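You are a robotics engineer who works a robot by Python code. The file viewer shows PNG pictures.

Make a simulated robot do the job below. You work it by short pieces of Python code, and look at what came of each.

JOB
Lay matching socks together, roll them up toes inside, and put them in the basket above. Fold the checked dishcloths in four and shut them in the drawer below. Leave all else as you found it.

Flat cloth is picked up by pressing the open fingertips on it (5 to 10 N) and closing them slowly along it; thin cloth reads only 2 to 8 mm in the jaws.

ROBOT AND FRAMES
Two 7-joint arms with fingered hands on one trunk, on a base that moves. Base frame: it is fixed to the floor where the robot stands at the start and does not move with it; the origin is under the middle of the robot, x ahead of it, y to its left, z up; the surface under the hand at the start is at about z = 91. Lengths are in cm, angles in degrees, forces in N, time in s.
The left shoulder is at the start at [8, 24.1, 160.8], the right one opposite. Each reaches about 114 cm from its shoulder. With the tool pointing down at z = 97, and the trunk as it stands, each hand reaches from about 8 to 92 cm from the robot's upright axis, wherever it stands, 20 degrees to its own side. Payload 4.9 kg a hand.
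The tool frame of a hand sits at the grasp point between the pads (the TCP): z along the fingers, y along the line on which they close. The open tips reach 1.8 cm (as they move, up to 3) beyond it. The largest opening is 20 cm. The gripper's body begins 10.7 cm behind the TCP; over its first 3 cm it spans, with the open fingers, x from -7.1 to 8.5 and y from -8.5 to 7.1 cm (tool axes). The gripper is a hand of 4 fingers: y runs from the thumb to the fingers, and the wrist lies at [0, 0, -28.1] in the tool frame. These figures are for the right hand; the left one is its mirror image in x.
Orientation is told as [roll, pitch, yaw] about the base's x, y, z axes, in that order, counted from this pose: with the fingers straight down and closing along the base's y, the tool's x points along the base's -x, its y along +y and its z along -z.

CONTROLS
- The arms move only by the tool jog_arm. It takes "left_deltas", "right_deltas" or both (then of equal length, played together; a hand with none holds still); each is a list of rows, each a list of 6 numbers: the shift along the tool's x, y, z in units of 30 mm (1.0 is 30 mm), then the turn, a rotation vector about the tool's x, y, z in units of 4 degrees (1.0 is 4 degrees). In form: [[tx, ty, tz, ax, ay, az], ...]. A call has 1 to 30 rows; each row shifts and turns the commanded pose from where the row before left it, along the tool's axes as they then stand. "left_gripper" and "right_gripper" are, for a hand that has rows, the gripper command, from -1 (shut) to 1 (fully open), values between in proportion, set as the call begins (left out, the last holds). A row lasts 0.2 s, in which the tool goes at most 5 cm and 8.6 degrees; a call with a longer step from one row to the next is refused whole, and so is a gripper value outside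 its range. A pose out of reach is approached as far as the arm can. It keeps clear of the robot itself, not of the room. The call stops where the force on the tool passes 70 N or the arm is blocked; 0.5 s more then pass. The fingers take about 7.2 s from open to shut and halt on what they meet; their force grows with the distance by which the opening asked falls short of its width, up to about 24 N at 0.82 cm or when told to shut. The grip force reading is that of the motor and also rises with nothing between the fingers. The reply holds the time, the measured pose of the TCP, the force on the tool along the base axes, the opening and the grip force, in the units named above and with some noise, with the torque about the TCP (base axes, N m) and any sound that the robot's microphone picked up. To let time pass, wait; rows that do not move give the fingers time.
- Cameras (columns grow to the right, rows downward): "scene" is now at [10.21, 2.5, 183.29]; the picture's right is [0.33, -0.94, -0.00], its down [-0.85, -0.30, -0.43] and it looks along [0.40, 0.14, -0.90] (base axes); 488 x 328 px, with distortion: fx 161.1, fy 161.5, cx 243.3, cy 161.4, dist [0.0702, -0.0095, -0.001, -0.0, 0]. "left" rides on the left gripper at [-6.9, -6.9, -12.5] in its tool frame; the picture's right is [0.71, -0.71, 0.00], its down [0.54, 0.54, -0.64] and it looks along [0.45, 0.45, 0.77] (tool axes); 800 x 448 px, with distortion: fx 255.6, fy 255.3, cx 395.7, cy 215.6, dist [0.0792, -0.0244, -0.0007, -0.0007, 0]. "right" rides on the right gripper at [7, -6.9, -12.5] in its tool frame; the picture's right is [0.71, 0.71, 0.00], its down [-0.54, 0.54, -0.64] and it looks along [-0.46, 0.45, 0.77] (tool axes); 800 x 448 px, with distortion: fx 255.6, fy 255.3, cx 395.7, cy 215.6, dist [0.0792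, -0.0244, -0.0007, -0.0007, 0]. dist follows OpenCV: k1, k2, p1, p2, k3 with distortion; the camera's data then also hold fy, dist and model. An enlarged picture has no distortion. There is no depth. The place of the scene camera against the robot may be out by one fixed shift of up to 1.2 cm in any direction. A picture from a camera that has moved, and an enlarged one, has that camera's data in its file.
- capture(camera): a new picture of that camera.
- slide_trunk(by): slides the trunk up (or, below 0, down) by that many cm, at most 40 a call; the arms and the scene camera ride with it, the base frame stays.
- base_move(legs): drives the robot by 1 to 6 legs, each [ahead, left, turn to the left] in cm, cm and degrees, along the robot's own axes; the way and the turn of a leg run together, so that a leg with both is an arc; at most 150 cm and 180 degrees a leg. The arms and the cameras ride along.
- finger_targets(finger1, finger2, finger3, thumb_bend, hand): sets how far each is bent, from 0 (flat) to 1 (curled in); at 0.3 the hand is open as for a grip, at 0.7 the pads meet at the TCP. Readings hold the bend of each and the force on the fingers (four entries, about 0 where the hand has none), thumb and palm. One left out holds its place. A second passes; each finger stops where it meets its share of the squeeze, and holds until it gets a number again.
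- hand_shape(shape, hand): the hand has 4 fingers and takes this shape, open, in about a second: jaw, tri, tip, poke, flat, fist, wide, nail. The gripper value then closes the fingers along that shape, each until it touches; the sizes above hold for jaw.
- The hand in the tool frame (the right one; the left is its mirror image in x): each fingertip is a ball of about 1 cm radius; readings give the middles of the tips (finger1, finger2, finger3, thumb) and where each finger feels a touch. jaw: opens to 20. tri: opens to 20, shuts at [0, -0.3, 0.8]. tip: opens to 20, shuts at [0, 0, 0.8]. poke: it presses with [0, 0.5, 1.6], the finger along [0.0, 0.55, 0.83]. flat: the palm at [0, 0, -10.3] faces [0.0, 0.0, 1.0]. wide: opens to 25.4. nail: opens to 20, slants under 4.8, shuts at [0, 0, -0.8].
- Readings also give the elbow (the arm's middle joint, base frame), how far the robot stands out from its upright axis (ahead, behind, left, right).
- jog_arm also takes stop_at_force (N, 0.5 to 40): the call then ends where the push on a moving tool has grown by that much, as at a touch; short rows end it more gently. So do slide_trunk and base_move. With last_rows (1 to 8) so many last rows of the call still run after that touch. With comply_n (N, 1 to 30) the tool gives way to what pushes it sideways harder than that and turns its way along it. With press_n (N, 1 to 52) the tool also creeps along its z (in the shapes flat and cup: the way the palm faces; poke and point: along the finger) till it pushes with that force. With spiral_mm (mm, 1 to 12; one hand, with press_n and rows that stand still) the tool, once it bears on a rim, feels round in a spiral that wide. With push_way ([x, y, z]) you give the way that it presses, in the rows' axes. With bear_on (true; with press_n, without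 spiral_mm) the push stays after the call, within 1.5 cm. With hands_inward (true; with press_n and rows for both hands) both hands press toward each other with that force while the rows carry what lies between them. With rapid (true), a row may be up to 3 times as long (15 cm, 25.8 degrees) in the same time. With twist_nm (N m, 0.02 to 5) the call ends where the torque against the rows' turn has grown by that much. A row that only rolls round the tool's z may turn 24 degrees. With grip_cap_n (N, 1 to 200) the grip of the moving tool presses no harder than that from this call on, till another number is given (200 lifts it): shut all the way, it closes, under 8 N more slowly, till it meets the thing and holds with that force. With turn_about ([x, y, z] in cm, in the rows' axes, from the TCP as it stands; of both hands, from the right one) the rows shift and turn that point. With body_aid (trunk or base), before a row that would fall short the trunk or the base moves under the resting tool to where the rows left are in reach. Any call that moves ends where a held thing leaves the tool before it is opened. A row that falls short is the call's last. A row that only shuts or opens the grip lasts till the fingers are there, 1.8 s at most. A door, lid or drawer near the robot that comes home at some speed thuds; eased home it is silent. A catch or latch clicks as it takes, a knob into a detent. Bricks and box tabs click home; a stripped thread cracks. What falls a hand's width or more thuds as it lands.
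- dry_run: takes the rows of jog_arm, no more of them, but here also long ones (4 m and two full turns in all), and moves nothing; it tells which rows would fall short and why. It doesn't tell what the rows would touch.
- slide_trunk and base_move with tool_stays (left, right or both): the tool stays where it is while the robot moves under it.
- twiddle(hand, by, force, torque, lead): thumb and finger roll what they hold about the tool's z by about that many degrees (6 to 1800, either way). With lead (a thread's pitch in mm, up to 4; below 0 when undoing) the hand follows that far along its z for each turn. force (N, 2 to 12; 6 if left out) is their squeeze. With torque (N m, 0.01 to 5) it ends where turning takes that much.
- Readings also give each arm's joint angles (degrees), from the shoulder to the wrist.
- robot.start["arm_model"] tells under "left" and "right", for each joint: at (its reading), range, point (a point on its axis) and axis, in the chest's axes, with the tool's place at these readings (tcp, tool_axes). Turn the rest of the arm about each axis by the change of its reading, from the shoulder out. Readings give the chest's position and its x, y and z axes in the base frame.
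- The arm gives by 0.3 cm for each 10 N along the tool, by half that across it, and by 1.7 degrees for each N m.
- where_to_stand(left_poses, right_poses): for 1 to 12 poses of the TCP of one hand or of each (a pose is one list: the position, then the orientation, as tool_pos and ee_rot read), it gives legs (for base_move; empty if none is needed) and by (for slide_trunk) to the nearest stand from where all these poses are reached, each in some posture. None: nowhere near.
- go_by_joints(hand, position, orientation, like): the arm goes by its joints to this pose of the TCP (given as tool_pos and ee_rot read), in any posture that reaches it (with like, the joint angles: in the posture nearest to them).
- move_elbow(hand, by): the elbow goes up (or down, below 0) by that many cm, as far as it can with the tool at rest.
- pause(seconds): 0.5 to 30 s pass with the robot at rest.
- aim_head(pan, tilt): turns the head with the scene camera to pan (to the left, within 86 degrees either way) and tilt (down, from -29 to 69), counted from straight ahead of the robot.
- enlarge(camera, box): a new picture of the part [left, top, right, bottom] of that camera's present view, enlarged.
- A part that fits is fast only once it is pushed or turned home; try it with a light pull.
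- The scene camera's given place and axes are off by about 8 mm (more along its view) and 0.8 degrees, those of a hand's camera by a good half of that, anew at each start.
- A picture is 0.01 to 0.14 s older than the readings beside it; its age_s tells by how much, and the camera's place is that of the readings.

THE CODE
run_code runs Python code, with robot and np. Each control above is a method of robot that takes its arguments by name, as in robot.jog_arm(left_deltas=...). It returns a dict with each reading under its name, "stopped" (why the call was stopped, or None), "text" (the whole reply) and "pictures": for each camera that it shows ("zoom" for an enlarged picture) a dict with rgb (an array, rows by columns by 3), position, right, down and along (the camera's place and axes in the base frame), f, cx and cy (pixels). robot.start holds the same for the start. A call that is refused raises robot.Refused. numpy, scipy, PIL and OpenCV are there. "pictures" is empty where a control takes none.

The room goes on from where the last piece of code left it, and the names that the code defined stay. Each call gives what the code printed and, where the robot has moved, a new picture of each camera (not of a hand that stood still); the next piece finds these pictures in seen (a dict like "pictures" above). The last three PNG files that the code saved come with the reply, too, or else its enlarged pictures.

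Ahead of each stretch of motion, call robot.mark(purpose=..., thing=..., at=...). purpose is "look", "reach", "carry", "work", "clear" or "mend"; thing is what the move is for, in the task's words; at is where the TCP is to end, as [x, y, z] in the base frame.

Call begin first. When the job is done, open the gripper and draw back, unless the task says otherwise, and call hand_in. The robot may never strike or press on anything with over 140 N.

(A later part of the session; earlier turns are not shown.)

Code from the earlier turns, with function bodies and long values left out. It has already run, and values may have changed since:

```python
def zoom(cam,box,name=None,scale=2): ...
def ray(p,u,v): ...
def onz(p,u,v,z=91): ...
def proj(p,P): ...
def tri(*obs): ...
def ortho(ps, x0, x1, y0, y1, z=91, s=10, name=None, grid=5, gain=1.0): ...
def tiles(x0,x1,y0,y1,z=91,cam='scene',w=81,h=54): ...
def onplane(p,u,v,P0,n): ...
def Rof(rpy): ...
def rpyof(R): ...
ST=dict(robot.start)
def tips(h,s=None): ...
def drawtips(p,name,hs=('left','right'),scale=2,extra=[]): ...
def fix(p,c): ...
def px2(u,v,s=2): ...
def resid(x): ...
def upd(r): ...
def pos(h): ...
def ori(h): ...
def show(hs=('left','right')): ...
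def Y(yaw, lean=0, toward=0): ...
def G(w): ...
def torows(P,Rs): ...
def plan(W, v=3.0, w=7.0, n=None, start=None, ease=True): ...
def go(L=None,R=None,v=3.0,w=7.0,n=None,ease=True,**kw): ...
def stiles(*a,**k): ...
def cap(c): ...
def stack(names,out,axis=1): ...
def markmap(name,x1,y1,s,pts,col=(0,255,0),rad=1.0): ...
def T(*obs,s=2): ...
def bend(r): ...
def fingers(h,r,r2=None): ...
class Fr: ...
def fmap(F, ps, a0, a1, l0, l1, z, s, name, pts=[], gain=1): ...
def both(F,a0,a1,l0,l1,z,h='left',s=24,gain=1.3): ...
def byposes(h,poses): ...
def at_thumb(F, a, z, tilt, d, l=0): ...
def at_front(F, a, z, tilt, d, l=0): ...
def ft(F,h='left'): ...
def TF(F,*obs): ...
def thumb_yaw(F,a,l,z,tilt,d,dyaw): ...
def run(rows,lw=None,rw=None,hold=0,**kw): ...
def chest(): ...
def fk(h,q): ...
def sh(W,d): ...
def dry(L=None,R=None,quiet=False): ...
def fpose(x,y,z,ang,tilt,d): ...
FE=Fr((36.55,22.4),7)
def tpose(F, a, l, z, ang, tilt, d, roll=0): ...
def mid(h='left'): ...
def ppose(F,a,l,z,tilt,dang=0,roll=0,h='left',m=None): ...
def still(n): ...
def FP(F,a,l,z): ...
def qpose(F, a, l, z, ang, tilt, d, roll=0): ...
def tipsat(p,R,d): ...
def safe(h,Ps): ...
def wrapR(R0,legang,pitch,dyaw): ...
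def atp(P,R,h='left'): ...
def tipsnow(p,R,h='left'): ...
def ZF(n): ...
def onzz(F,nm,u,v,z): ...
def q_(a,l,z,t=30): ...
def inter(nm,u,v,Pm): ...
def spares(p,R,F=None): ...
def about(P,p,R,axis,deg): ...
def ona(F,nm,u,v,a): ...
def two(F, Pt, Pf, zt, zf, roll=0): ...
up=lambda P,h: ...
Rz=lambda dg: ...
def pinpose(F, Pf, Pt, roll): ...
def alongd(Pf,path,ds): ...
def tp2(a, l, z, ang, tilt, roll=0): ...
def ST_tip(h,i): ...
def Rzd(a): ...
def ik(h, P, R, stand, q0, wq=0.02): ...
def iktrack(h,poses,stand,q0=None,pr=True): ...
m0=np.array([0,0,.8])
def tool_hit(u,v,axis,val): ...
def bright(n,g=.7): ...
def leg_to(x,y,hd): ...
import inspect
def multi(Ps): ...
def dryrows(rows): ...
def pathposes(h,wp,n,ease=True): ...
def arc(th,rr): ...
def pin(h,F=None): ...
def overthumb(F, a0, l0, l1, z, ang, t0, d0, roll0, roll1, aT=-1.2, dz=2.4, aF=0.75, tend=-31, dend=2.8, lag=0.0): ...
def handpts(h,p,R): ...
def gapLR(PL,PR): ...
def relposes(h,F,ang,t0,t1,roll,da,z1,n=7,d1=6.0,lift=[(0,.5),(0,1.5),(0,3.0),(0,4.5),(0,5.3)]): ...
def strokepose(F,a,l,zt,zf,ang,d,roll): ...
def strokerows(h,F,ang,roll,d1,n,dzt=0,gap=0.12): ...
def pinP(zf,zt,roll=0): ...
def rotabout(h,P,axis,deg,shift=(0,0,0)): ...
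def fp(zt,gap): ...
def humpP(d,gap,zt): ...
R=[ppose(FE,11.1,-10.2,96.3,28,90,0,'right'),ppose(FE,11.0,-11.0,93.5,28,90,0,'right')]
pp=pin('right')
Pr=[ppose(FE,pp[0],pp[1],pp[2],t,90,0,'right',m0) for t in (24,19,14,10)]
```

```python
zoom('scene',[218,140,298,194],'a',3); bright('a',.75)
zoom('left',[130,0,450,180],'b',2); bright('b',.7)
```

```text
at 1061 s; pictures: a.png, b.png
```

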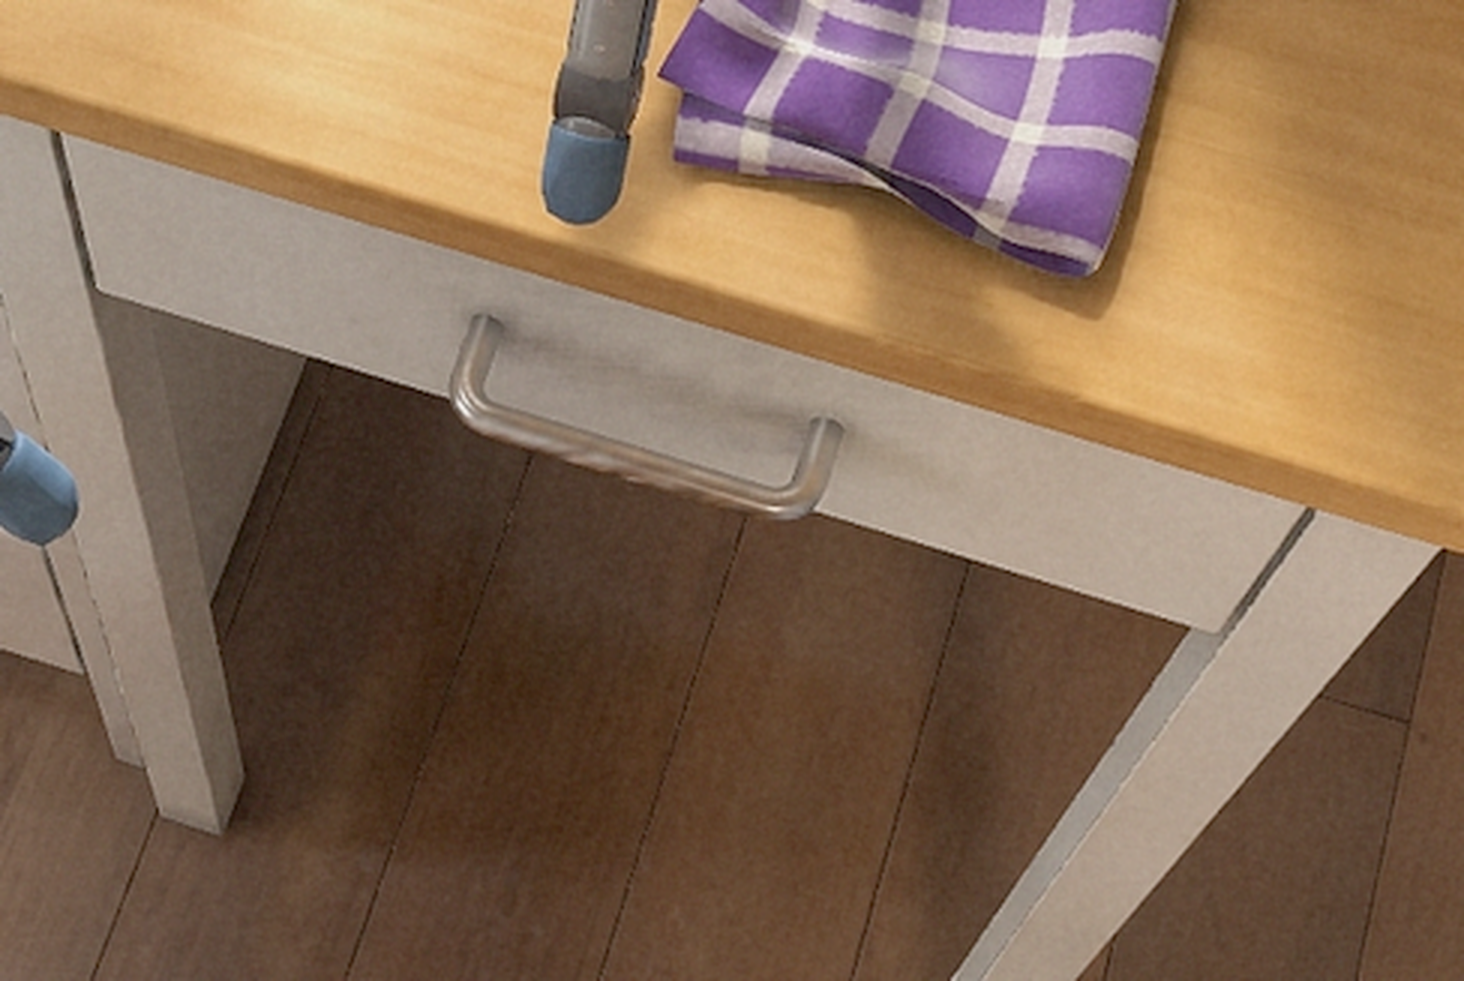

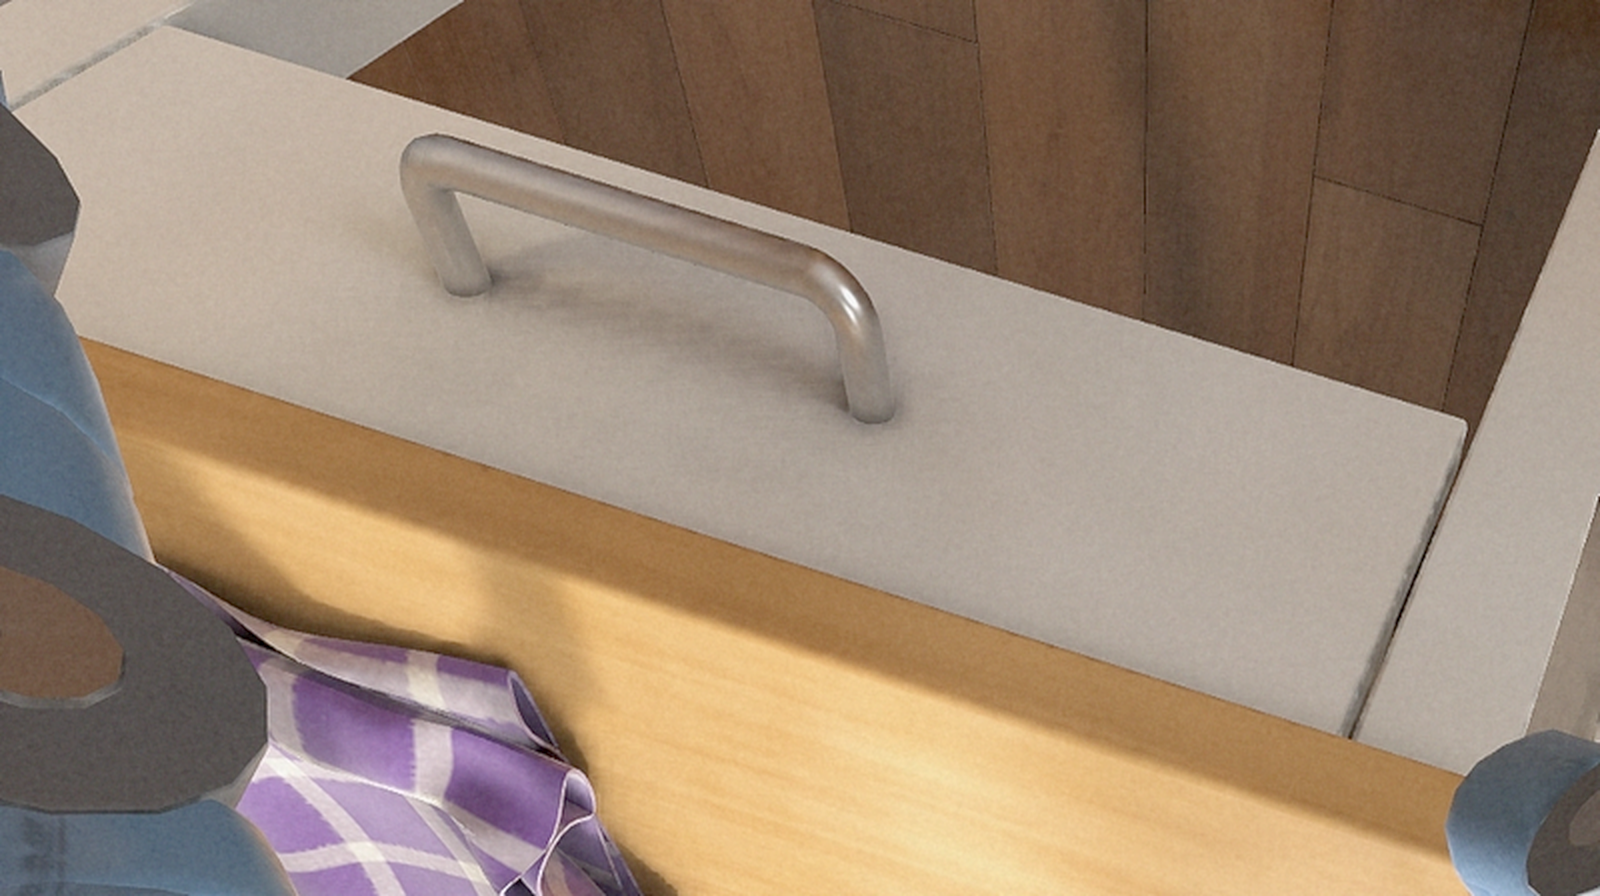

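```python
k=2/3
for nm,s,b in [('left foot',(487,325),(871,405)),('right foot',(828,428),(466,280)),('left bend',(470,403),(843,287)),('right bend',(793,500),(428,160)),('front bottom left',(96,291),(1465,424)),('front bottom right',(1220,634),(165,25))]:
    print(nm,TF(FE,('a',s[0]*k,s[1]*k),('b',*b)))
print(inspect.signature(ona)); print(ona(FE,'b',1345,735,1.5),ona(FE,'b',700,530,0),ona(FE,'b',700,615,0))
print(FE.of(np.array([-11.96,-3.17,0])), FE.of(np.array(ST['chest position'])))
```

```text
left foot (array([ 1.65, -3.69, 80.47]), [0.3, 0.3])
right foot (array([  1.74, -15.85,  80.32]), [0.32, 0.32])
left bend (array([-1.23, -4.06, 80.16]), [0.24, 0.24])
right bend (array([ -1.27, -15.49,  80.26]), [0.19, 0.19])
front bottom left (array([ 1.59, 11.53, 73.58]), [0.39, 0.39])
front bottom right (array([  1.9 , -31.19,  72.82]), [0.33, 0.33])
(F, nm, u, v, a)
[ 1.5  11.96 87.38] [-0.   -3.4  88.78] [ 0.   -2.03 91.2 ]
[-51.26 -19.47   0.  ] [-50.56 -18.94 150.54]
at 1061 s; pictures: none, as the robot has not moved
```

```python
def hp(op,tilt,hd=0,l=-6.8,roll=0,z=80.3): return ppose(FE,-1.55-op,l,z,tilt,hd,roll,'left',np.zeros(3))
for tilt,hd in [(-45,0),(-55,0),(-45,-10)]:
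    print('====',tilt,hd)
    P0=hp(0,tilt,hd); pre=(P0[0]-P0[1][:,2]*6,P0[1])
    Ps=[pre,P0]+[hp(o,tilt,hd) for o in (4,8,12,16,20,24,28)]
    rows=byposes('left',Ps); r=robot.dry_run(left_deltas=rows['left']); print('\n'.join(l for l in r['text'].split('\n') if 'fingertips' not in l)[:900])
```

```text
==== -45 0
left hand would fall short: row 1, 2, 3, 4, 5, 6, 7, 8, 9 (row 1: joint 3 at its end (1 is at the shoulder); short by 11.9 cm and 17.0 degrees; another posture of the arm reaches the last pose; with body_aid the robot looks for a place from which the rows are in reach)
==== -55 0
left hand would fall short: row 1, 2, 3, 4, 5, 6, 7, 8, 9 (row 1: joint 1, 3 at its end (1 is at the shoulder); short by 15.6 cm and 26.0 degrees; no clear posture reaches the last pose from here; it does with the base -7.1 cm ahead and -7.1 to the left; it does with the tool turned by [-8.0, -1.0, -12.0] degrees about the base axes; with body_aid the robot looks for a place from which the rows are in reach)
==== -45 -10
left hand would fall short: row 1, 2, 3, 4, 5, 6, 7, 8, 9 (row 1: joint 3 at its end (1 is at the shoulder); short by 10.9 cm and 13.0 degrees; another posture of the arm reaches the last pose; with body_aid the robot looks for a place from which the rows are in reach)
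at 1061 s; pictures: scene
```

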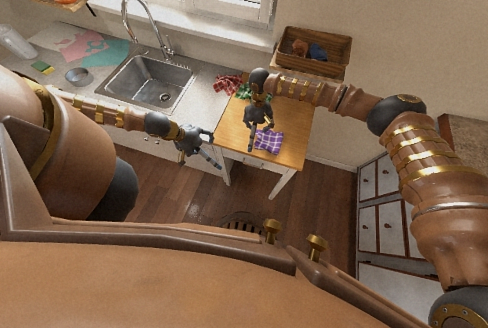

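```python
def hp2(h,op,tilt,hd=0,l=-9.7,z=80.3): return ppose(FE,-1.55-op,l,z,tilt,hd,0,h,np.zeros(3))
def standFE(a,l,hd,z): P=FE.O+FE.u*a+FE.v*l; return (P[0],P[1],hd,z)
for h,l in(('left',-6.8),('right',-12.5)):
  for st in [(-51.3,-19.5,6.5,150.5),(-58,-19.5,6.5,150.5),(-51.3,-19.5,6.5,160.5),(-58,-19.5,6.5,140.5)]:
    print(h,st)
    q=np.array(ST[h+'_joint angles'],float)
    for op in (0,10,20):
        q,e,el=ik(h,*hp2(h,op,-48,0,l),standFE(*st),q); print('   ',op,np.round(q),round(e,2),np.round(FE.of(el)))
```

```text
left (-51.3, -19.5, 6.5, 150.5)
    0 [  61.   47. -147.  109.  -24.  -74.  103.] 0.96 [-26.  30. 117.]
    10 [  40.   49. -147.  113.  -11.  -95.  116.] 6.59 [-17.  23. 118.]
    20 [   5.   48. -147.  111.    9. -115.  147.] 9.28 [-12.   5. 118.]
left (-58, -19.5, 6.5, 150.5)
    0 [  72.   40. -140.  105.  -25.  -63.   88.] 0.03 [-38.  28. 114.]
    10 [  56.   48. -147.  111.  -20.  -80.  105.] 3.04 [-30.  28. 118.]
    20 [  30.   49. -147.  113.   -5. -102.  125.] 7.9 [-21.  18. 118.]
left (-51.3, -19.5, 6.5, 160.5)
    0 [  61.   39. -147.   92.  -30.  -65.  107.] 1.43 [-28.  25. 123.]
    10 [  38.   39. -147.   93.  -15.  -86.  120.] 7.24 [-21.  18. 124.]
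    20 [   2.   37. -147.   88.    4. -105.  148.] 9.65 [-18.   3. 123.]
left (-58, -19.5, 6.5, 140.5)
    0 [  72.   45. -137.  119.  -18.  -73.   82.] 0.02 [-37.  31. 107.]
    10 [  57.   55. -147.  127.  -19.  -88.  103.] 1.18 [-28.  32. 112.]
    20 [  31.   57. -147.  130.   -4. -110.  124.] 5.93 [-18.  21. 113.]
right (-51.3, -19.5, 6.5, 150.5)
    0 [  31.   32. -125.   96.  -22.  -84.  101.] 0.02 [-23. -52. 111.]
    10 [  29.   31. -135.  101.  -24.  -93.  108.] 0.02 [-24. -51. 111.]
    20 [  21.   29. -140.  103.  -23. -104.  117.] 0.02 [-24. -48. 110.]
right (-58, -19.5, 6.5, 150.5)
    0 [  31.   30. -116.   91.  -22.  -76.   93.] 0.02 [-30. -52. 111.]
    10 [  34.   29. -129.   98.  -25.  -86.  100.] 0.01 [-32. -52. 110.]
    20 [  28.   30. -137.  102.  -25.  -97.  110.] 0.02 [-31. -51. 110.]
right (-51.3, -19.5, 6.5, 160.5)
    0 [  24.   27. -122.   78.  -25.  -73.  109.] 0.03 [-25. -48. 120.]
    10 [  24.   26. -133.   83.  -26.  -83.  116.] 0.02 [-26. -48. 119.]
    20 [  15.   25. -138.   85.  -23.  -93.  125.] 0.02 [-27. -45. 119.]
right (-58, -19.5, 6.5, 140.5)
    0 [  34.   32. -114.  106.  -19.  -86.   84.] 0.02 [-29. -53. 102.]
    10 [  39.   30. -127.  112.  -24.  -94.   89.] 0.01 [-32. -54. 101.]
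    20 [  35.   29. -136.  116.  -28. -104.   98.] 0.02 [-32. -53. 100.]
at 1061 s; pictures: none, as the robot has not moved
```

```python
def drytext(**k):
    r=robot.dry_run(**k); t='\n'.join(l for l in r['text'].split('\n') if 'fingertips' not in l); print(t[:700]); return 'every row is in reach' in t
for tilt in (-42,-50):
    P0=hp2('right',0,tilt,0,-11); pre=(P0[0]-P0[1][:,2]*6,P0[1])
    Ps=[ppose(FE,2,-12,103,-15,45,0,'right',m0),ppose(FE,-6,-11,93,-35,8,0,'right',m0),pre,P0]+[hp2('right',o,tilt,0,-11) for o in (3,6,9,12,15,18,21,24)]
    drytext(right_deltas=byposes('right',Ps)['right'])
```

```text
every row is in reach
every row is in reach
at 1061 s; pictures: scene
```

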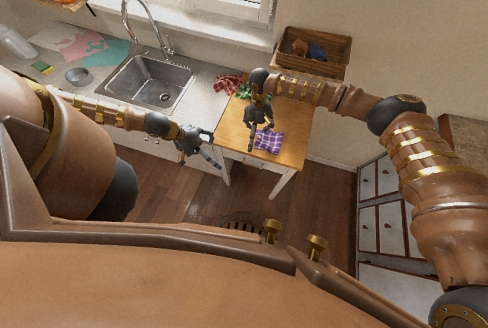

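```python
p=cap('scene'); print(FE.of(np.array(p['position'])))
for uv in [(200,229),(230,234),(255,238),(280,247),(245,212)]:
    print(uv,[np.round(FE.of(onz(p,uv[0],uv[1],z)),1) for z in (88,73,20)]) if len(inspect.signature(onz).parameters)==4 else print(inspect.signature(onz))
zoom('scene',[170,170,330,278],'a',2); bright('a',.6)
```

```text
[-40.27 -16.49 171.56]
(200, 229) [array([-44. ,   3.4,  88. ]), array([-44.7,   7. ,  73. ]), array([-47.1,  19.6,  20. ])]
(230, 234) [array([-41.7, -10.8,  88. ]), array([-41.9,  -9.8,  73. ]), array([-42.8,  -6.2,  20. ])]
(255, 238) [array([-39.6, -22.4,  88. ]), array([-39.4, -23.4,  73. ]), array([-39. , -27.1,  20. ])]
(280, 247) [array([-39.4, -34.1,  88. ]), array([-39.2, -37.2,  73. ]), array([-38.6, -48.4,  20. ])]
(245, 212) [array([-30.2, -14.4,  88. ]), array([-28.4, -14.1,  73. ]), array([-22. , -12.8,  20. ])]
at 1061 s; pictures: a.png
```

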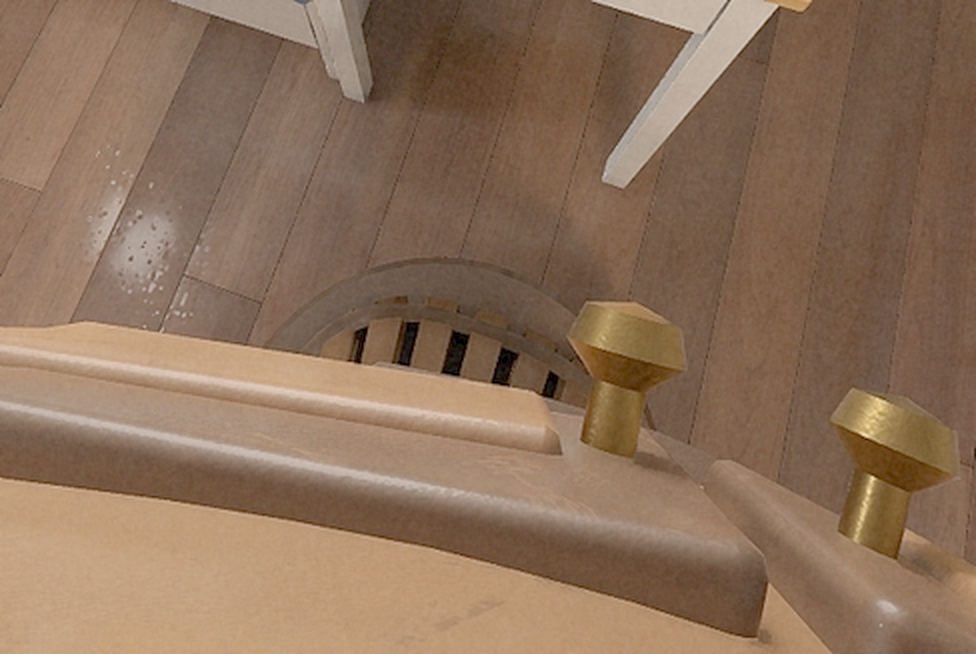

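```python
for l in (-11,-14,-19.5):
  for op in (24,28,32,38):
    tilt=-48; P0=hp2('right',0,tilt,0,l); pre=(P0[0]-P0[1][:,2]*6,P0[1])
    Ps=[ppose(FE,2,-12,103,-15,45,0,'right',m0),ppose(FE,-6,-11,93,-35,8,0,'right',m0),pre,P0]+[hp2('right',o,tilt,0,l) for o in np.arange(2,op+1,2)]
    r=robot.dry_run(right_deltas=byposes('right',Ps)['right']); t='\n'.join(x for x in r['text'].split('\n') if 'fingertips' not in x); print(l,op,t[:230])
    if 'every row' not in t: break
```

```text
-11 24 every row is in reach
-11 28 every row is in reach
-11 32 right hand would fall short: row 19, 20 (row 19: the arm would meet the robot's body; short by 0.5 cm and 0.0 degrees; no clear posture reaches the last pose from here; it does with the base -7.1 cm ahead and 7.1 to the left; it d
-14 24 every row is in reach
-14 28 every row is in reach
-14 32 right hand would fall short: row 19, 20 (row 19: the arm would meet the robot's body; short by 0.5 cm and 0.0 degrees; no clear posture reaches the last pose from here; it does with the base -10.0 cm ahead and 0.0 to the left; it 
-19.5 24 right hand would fall short: row 16 (row 16: the arm would meet the robot's body; short by 2.0 cm and 0.0 degrees; the last pose is in reach with the trunk moved by 20.0 cm; with body_aid the robot looks for a place from which the
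at 1061 s; pictures: scene
```

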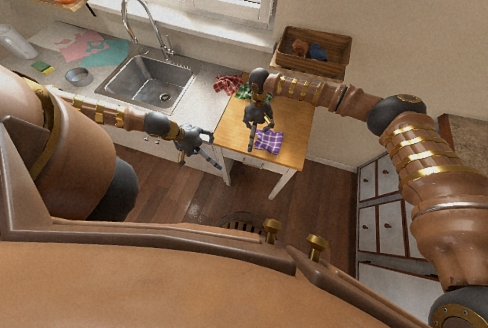

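```python
tilt=-50; P0=hp2('right',0,tilt,0,-10.5); pre=(P0[0]-P0[1][:,2]*5,P0[1])
R=[ppose(FE,2,-12,103,-15,45,0,'right',m0),ppose(FE,-6,-11,93,-37,8,0,'right',m0),pre]
LH=qpose(FE,35.3,2.6,100,-8,0,10)
L=[ppose(FE,8,13,104,-15,-28,0,'left',m0),ppose(FE,22,7,103,-5,-20,0,'left',m0),LH]
rows=plan({'left':L,'right':R},v=2.6,w=7); g=gapLR(list(zip(*plan.poses['left'])),list(zip(*plan.poses['right']))); print(g,len(rows['left']))
print([tuple(np.round(FE.of(p+R_@np.array([-14.6,0,-1.3])),0)) for p,R_ in list(zip(*plan.poses['right']))[::3]])
print([tuple(np.round(FE.of(p+R_@np.array([14.6,0,-1.3])),0)) for p,R_ in list(zip(*plan.poses['right']))[::3]])
if min(g)>2 and dryrows(rows):
    robot.mark(purpose='reach',thing='drawer handle',at=[round(float(x),1) for x in pre[0]])
    r=run(rows,rw=2.4,lw=8.1)
show()
zoom('right',[270,60,570,300],'c',2); bright('c',.7)
zoom('scene',[218,140,298,194],'a',2); bright('a',.75)
```

```text
[14.4, 14.0, 12.9, 11.2, 8.9, 6.4, 4.6, 3.9, 4.6, 6.1, 8.2, 9.8, 11.3, 13.9, 17.1, 20.4, 23.5, 26.4, 29.2, 31.5, 33.1, 34.1, 34.4] 22
[(np.float64(26.0), np.float64(-8.0), np.float64(102.0)), (np.float64(24.0), np.float64(-10.0), np.float64(103.0)), (np.float64(19.0), np.float64(-17.0), np.float64(105.0)), (np.float64(13.0), np.float64(-22.0), np.float64(105.0)), (np.float64(4.0), np.float64(-25.0), np.float64(103.0)), (np.float64(-4.0), np.float64(-26.0), np.float64(96.0)), (np.float64(-6.0), np.float64(-25.0), np.float64(89.0)), (np.float64(-6.0), np.float64(-25.0), np.float64(85.0))]
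[(np.float64(-4.0), np.float64(-8.0), np.float64(102.0)), (np.float64(-5.0), np.float64(-7.0), np.float64(103.0)), (np.float64(-7.0), np.float64(-5.0), np.float64(104.0)), (np.float64(-9.0), np.float64(-3.0), np.float64(105.0)), (np.float64(-10.0), np.float64(1.0), np.float64(102.0)), (np.float64(-10.0), np.float64(3.0), np.float64(96.0)), (np.float64(-8.0), np.float64(4.0), np.float64(89.0)), (np.float64(-7.0), np.float64(4.0), np.float64(85.0))]
every row is in reach
t 1065.4 stopped None
  left p [66.35, 30.1, 100.88] rpy [0.0, -0.4, -97.9] F [-2.0, -1.7, 1.2] w 8.04 g 0.0 ff [0.0, 0.0, 0.0, 0.0, 0.0, 0.0]
     j [29.4, 89.0, -119.3, 68.2, 100.9, -62.3, 22.0] elb [31.7, 45.1, 147.7] tips [[-14.6, 0.01, -1.29], [0.0, 5.0, 0.83], [14.59, -0.01, -1.29], [-0.05, -5.04, 0.87]]
  right p [32.5, 11.36, 83.42] rpy [49.8, 0.2, -83.0] F [1.2, -2.4, 1.7] w 2.39 g 0.0 ff [0.0, 0.1, 0.1, 0.0, 0.0, 0.1]
     j [24.9, 34.0, -126.4, 101.2, -21.7, -92.4, 104.7] elb [21.6, -30.1, 112.1] tips [[14.65, -0.05, -1.24], [0.0, 2.0, 0.83], [-14.66, -0.07, -1.34], [0.04, -2.08, 0.76]]
at 1065 s; pictures: scene, right, left, c.png, a.png
```

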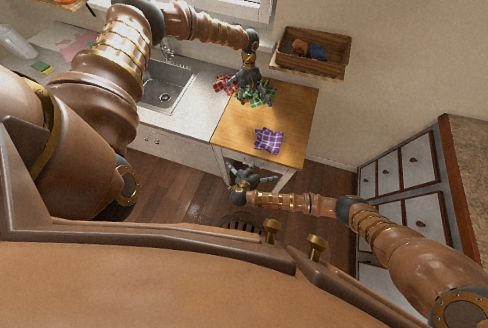

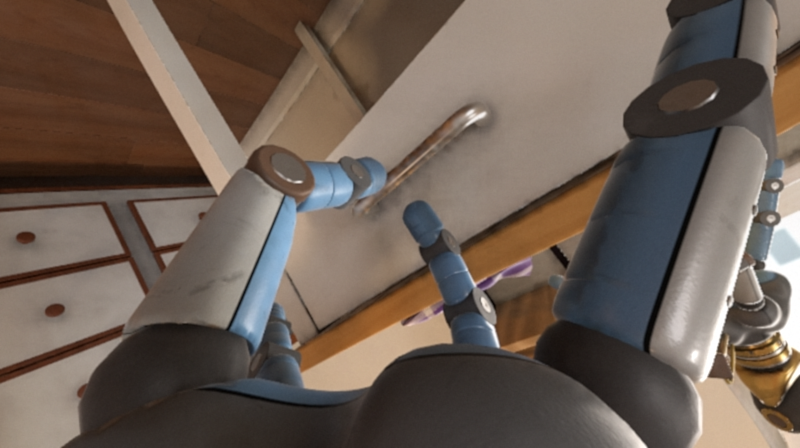

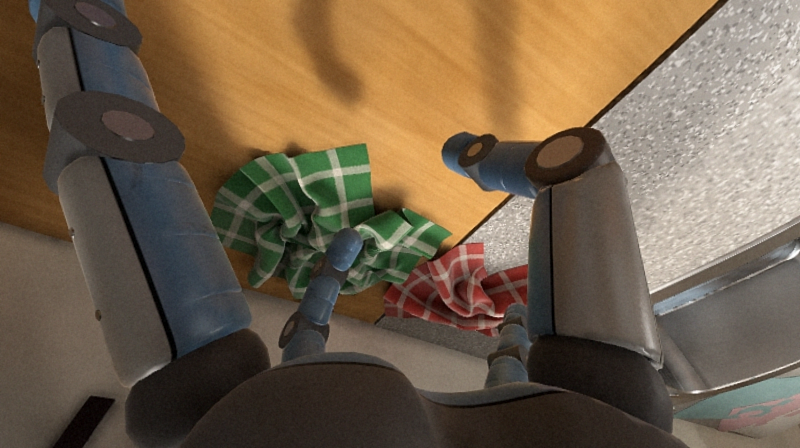

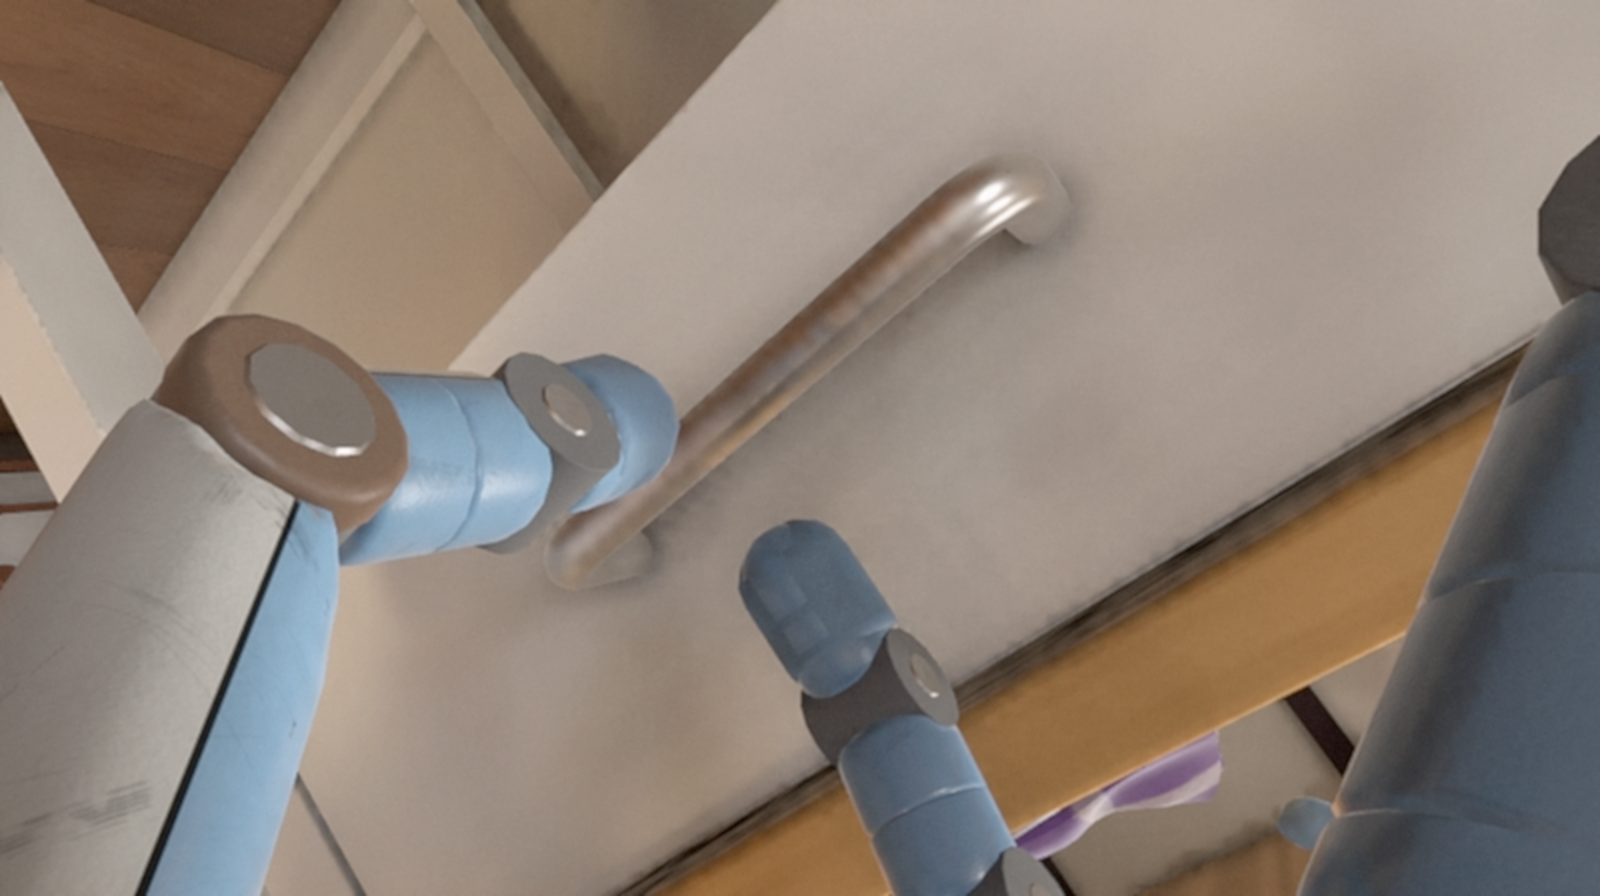

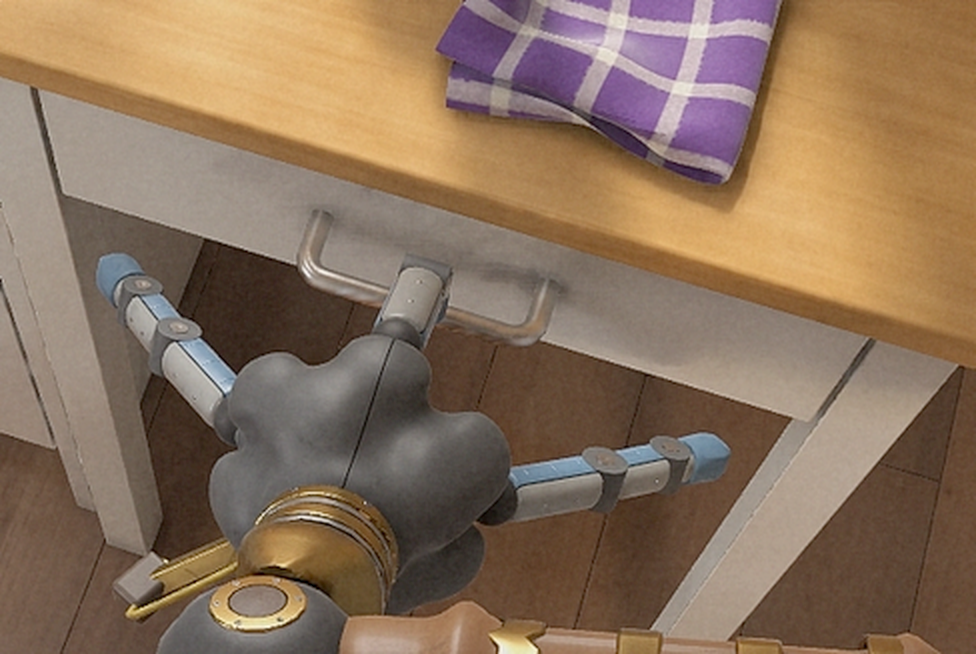

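```python
print('left bend',TF(FE,('a',313,268),('c',1000,188)))
print('right bend',TF(FE,('a',528,333),('c',570,555)))
print('right foot',TF(FE,('a',552,286),('c',628,552)))
print('left foot',TF(FE,('a',324,217),('c',1035,210)))
for a in (-1.3,-1.55,-1.8): print(a,ona(FE,'c',800,357,a),ona(FE,'c',800,322,a),ona(FE,'c',830,368,a))
print([onzz(FE,'a',350,287,z) for z in (80,80.3,80.6)],[onzz(FE,'a',480,326,z) for z in (80,80.3,80.6)])
```

```text
left bend (array([-1.73, -4.15, 80.95]), [0.2, 0.2])
right bend (array([ -1.59, -15.52,  80.81]), [0.13, 0.13])
right foot (array([  1.25, -15.94,  80.87]), [0.17, 0.17])
left foot (array([ 1.16, -3.87, 80.9 ]), [0.11, 0.11])
-1.3 [-1.3  -8.56 80.81] [-1.3  -8.17 80.28] [-1.3  -8.2  81.37]
-1.55 [-1.55 -8.49 80.89] [-1.55 -8.1  80.36] [-1.55 -8.14 81.44]
-1.8 [-1.8  -8.42 80.96] [-1.8  -8.04 80.45] [-1.8  -8.07 81.51]
[array([-1.79, -6.37, 80.  ]), array([-1.91, -6.4 , 80.3 ]), array([-2.04, -6.44, 80.6 ])] [array([ -1.75, -13.24,  80.  ]), array([ -1.88, -13.25,  80.3 ]), array([ -2.  , -13.26,  80.6 ])]
at 1065 s; pictures: none, as the robot has not moved
```

```python
def hp3(op,tilt=-50,l=-10.3,back=0): 
    P=ppose(FE,-1.85-op,l,80.75,tilt,0,0,'right',np.zeros(3)); return (P[0]-P[1][:,2]*back,P[1])
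robot.mark(purpose='reach',thing='drawer handle',at=[round(float(x),1) for x in hp3(0)[0]])
r=go(R=[hp3(0,back=2),hp3(0)],v=0.7,stop_at_force=10)
show(['right']); ft(FE,'right')
if not r['bad']:
    r=run({'right':[[0.]*6]*5},rw=0,grip_cap_n=24)
show(['right']); ft(FE,'right')
zoom('right',[300,110,520,290],'c',2); bright('c',.7)
```

```text
t 1067.8 stopped None
  right p [35.98, 11.93, 80.74] rpy [50.2, 0.3, -82.9] F [0.3, -1.9, 0.4] w 2.39 g 0.1 ff [0.0, 0.0, 0.0, 0.0, 0.0, 0.1]
     j [23.8, 33.7, -123.5, 95.0, -21.7, -86.4, 105.0] elb [21.7, -29.6, 112.1] tips [[14.65, -0.05, -1.24], [0.0, 2.0, 0.83], [-14.66, -0.07, -1.34], [0.04, -2.08, 0.76]]
front,rear: [array([  0.08, -10.32,  81.75]), array([ -2.59, -10.27,  78.66])]
t 1070.1 stopped None
  right p [36.1, 11.9, 80.68] rpy [50.2, 0.3, -82.9] F [4.0, -2.3, 0.0] w 0.0 g 24.4 ff [0.0, 0.0, 0.1, 0.0, 0.0, 0.0]
     j [23.8, 33.8, -123.5, 94.9, -21.7, -86.3, 105.1] elb [21.8, -29.6, 112.1] tips [[12.2, -0.04, 0.4], [0.09, 0.33, 0.55], [-12.14, 0.07, 0.45], [0.01, -0.92, 0.82]]
front,rear: [array([ -1.09, -10.28,  80.58]), array([ -1.69, -10.35,  79.45])]
at 1070 s; pictures: scene, right, c.png
```

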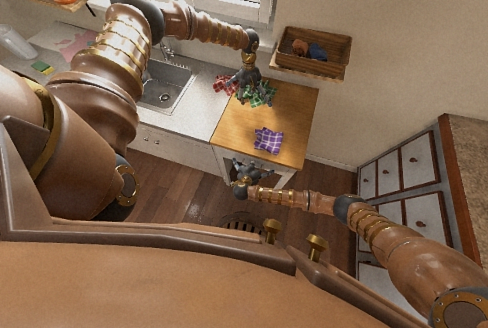

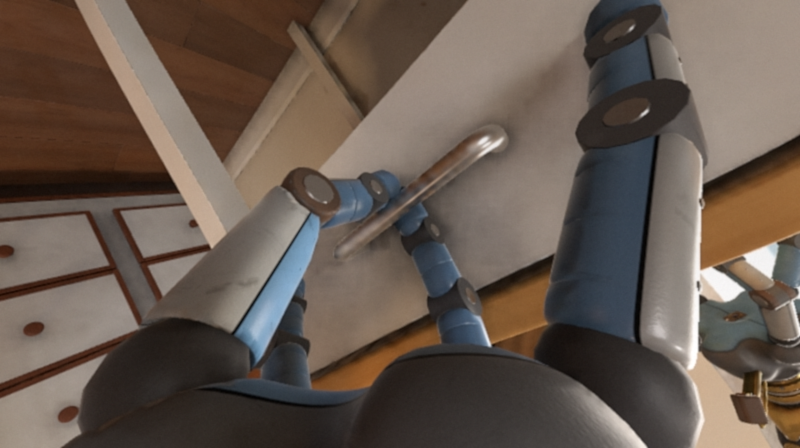

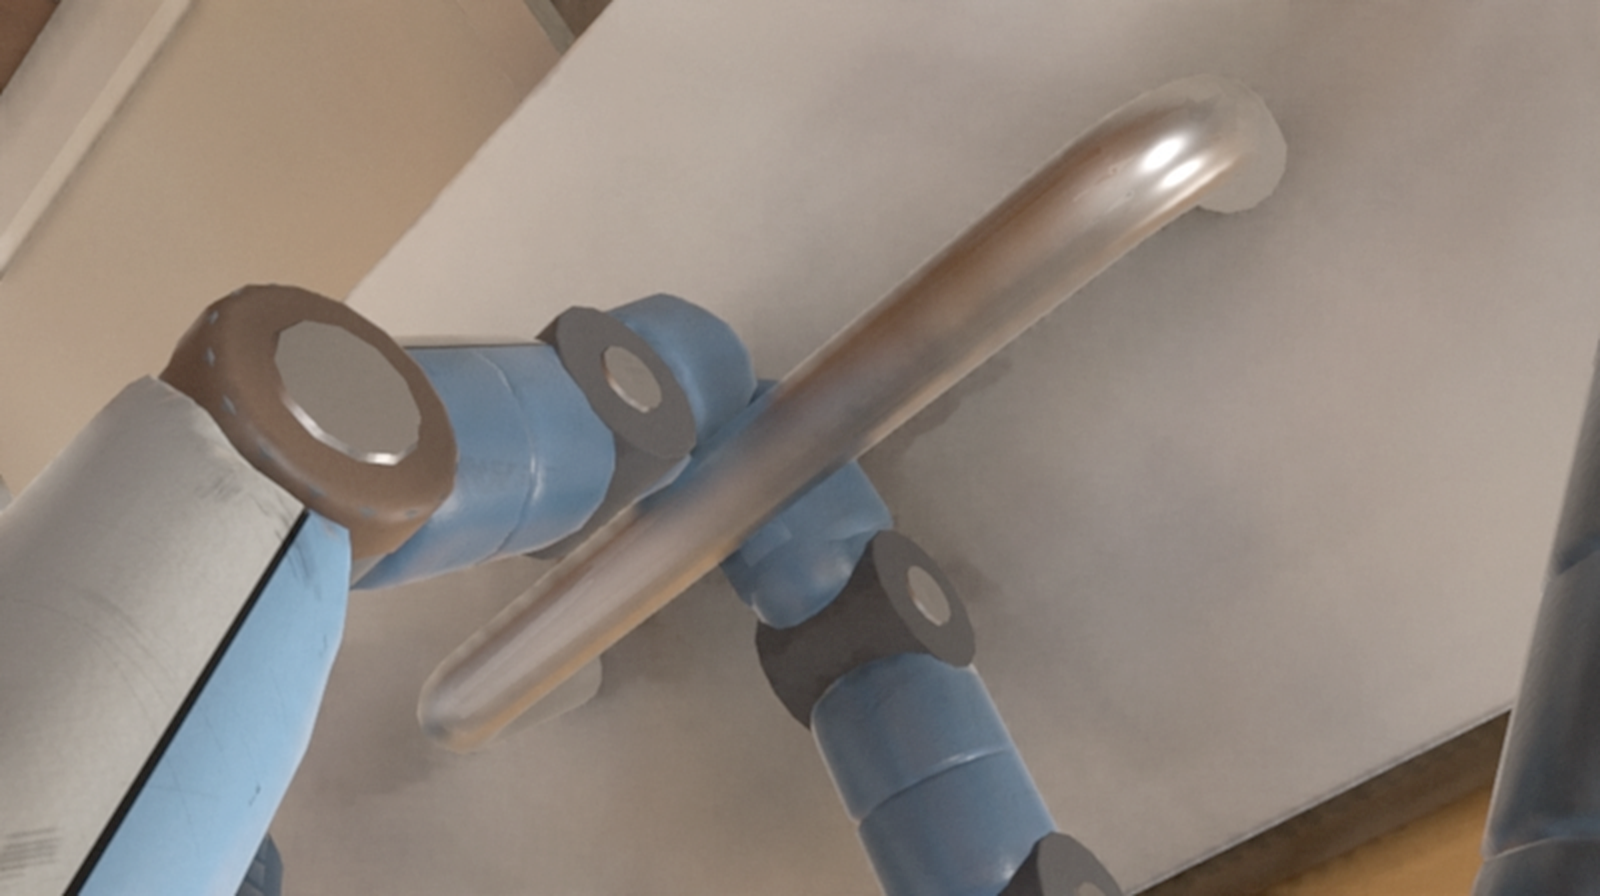

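```python
P1=(pos('right')-FE.u*16,ori('right'))
robot.mark(purpose='work',thing='drawer: pull it open',at=[round(float(x),1) for x in P1[0]])
r=go(R=[P1],v=1.3,comply_n=12)
show(['right']); ft(FE,'right')
zoom('scene',[205,130,315,215],'a',3); bright('a',.65)
```

```text
t 1073.8 stopped None
  right p [20.33, 9.9, 80.66] rpy [50.2, 0.3, -83.0] F [7.3, -1.5, 0.4] w 0.0 g 23.6 ff [0.0, 0.1, 0.0, 0.1, 0.1, 0.0]
     j [25.3, 26.8, -136.8, 100.4, -28.8, -99.6, 111.0] elb [16.2, -29.0, 109.2] tips [[11.57, -0.05, 0.56], [0.17, 0.34, 0.52], [-11.58, 0.0, 0.56], [-0.08, -0.75, 0.71]]
front,rear: [array([-17.01, -10.26,  80.59]), array([-17.56, -10.5 ,  79.63])]
at 1074 s; pictures: scene, right, a.png
```

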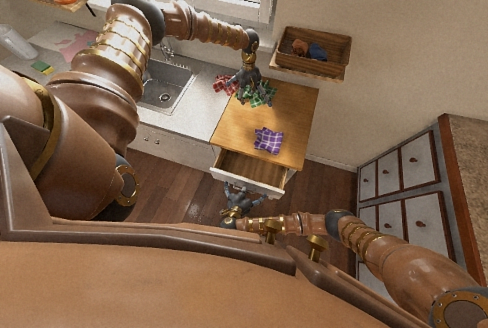

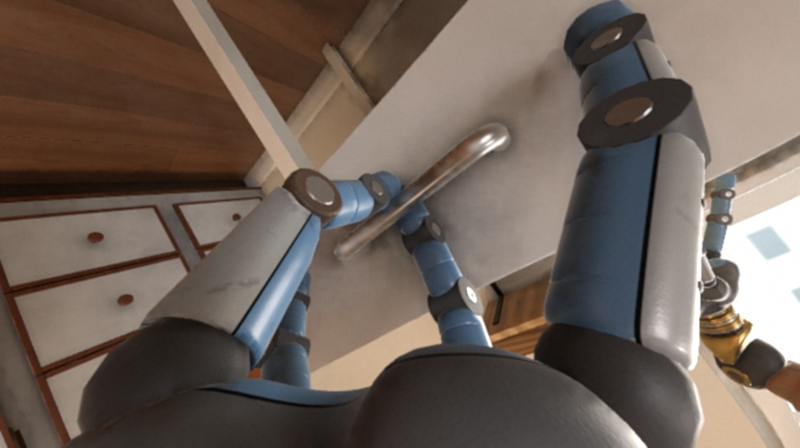

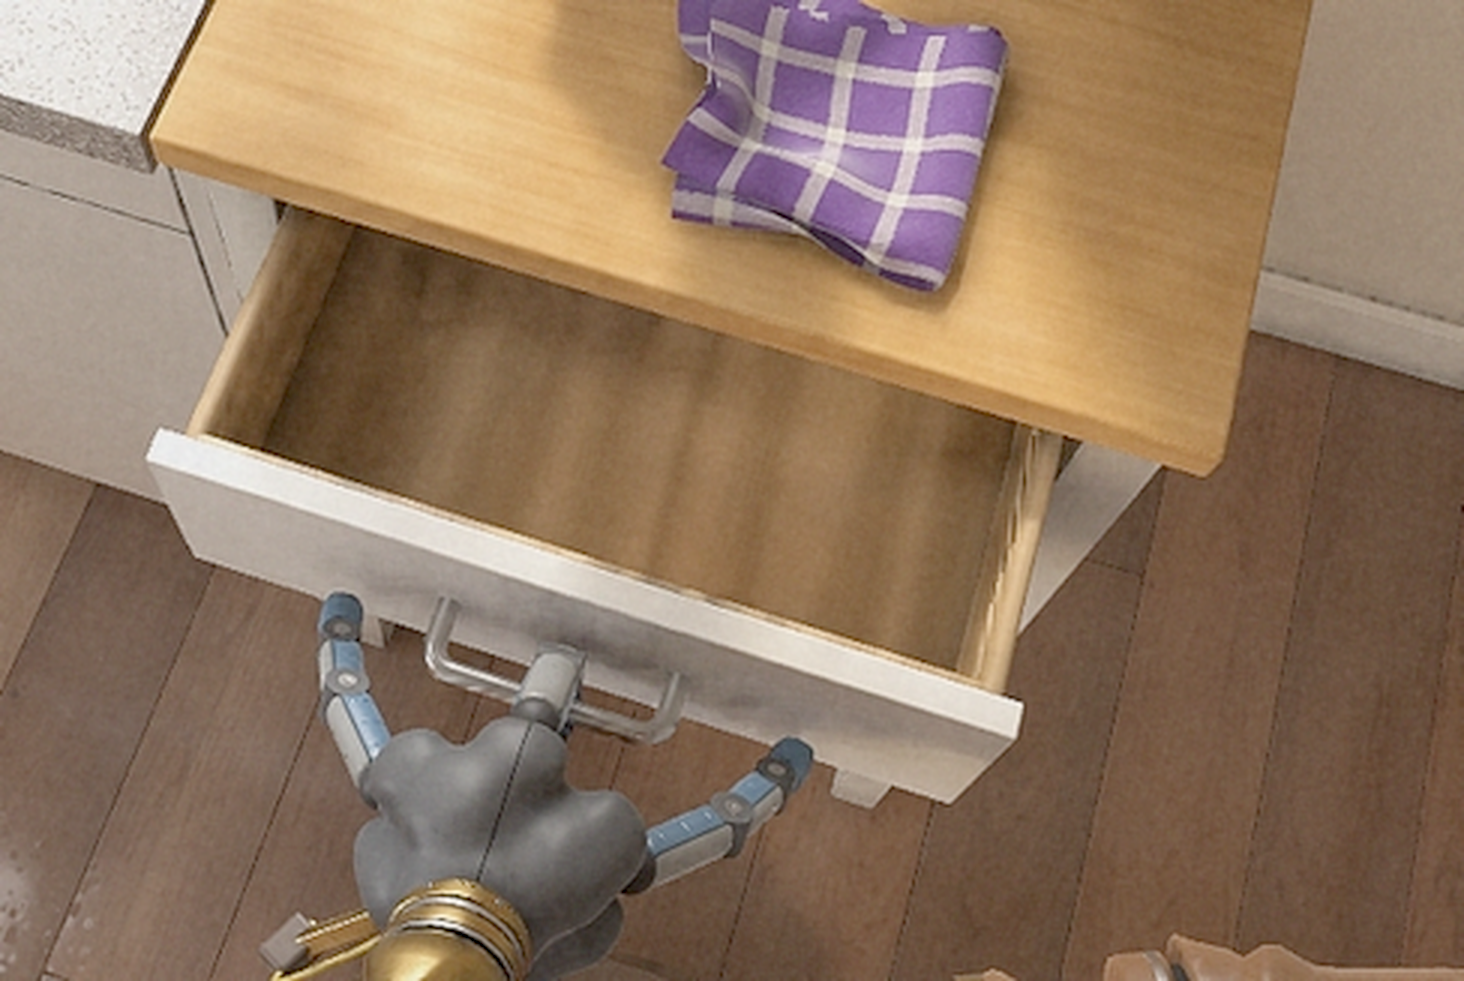

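```python
P1=(pos('right')-FE.u*9.8,ori('right'))
if dry(R=[P1,(P1[0]-P1[1][:,2]*3,P1[1])]):
    robot.mark(purpose='work',thing='drawer: pull it open',at=[round(float(x),1) for x in P1[0]])
    r=go(R=[P1],v=1.0,stop_at_force=16)
show(['right']); ft(FE,'right')
zoom('scene',[195,135,315,225],'a',2); bright('a',.65)
```

```text
every row is in reach
t 1078.2 stopped None
  right p [10.59, 8.69, 80.62] rpy [50.2, 0.3, -83.0] F [7.3, -3.3, 0.1] w 0.0 g 24.5 ff [0.0, 0.0, 0.1, 0.0, 0.1, 0.1]
     j [22.9, 21.2, -142.5, 100.0, -32.0, -107.1, 115.2] elb [12.1, -27.3, 107.6] tips [[11.57, -0.05, 0.56], [0.38, 0.38, 0.45], [-11.58, 0.0, 0.56], [-0.08, -0.75, 0.71]]
front,rear: [array([-26.85, -10.06,  80.63]), array([-27.37, -10.52,  79.59])]
at 1078 s; pictures: scene, right, a.png
```

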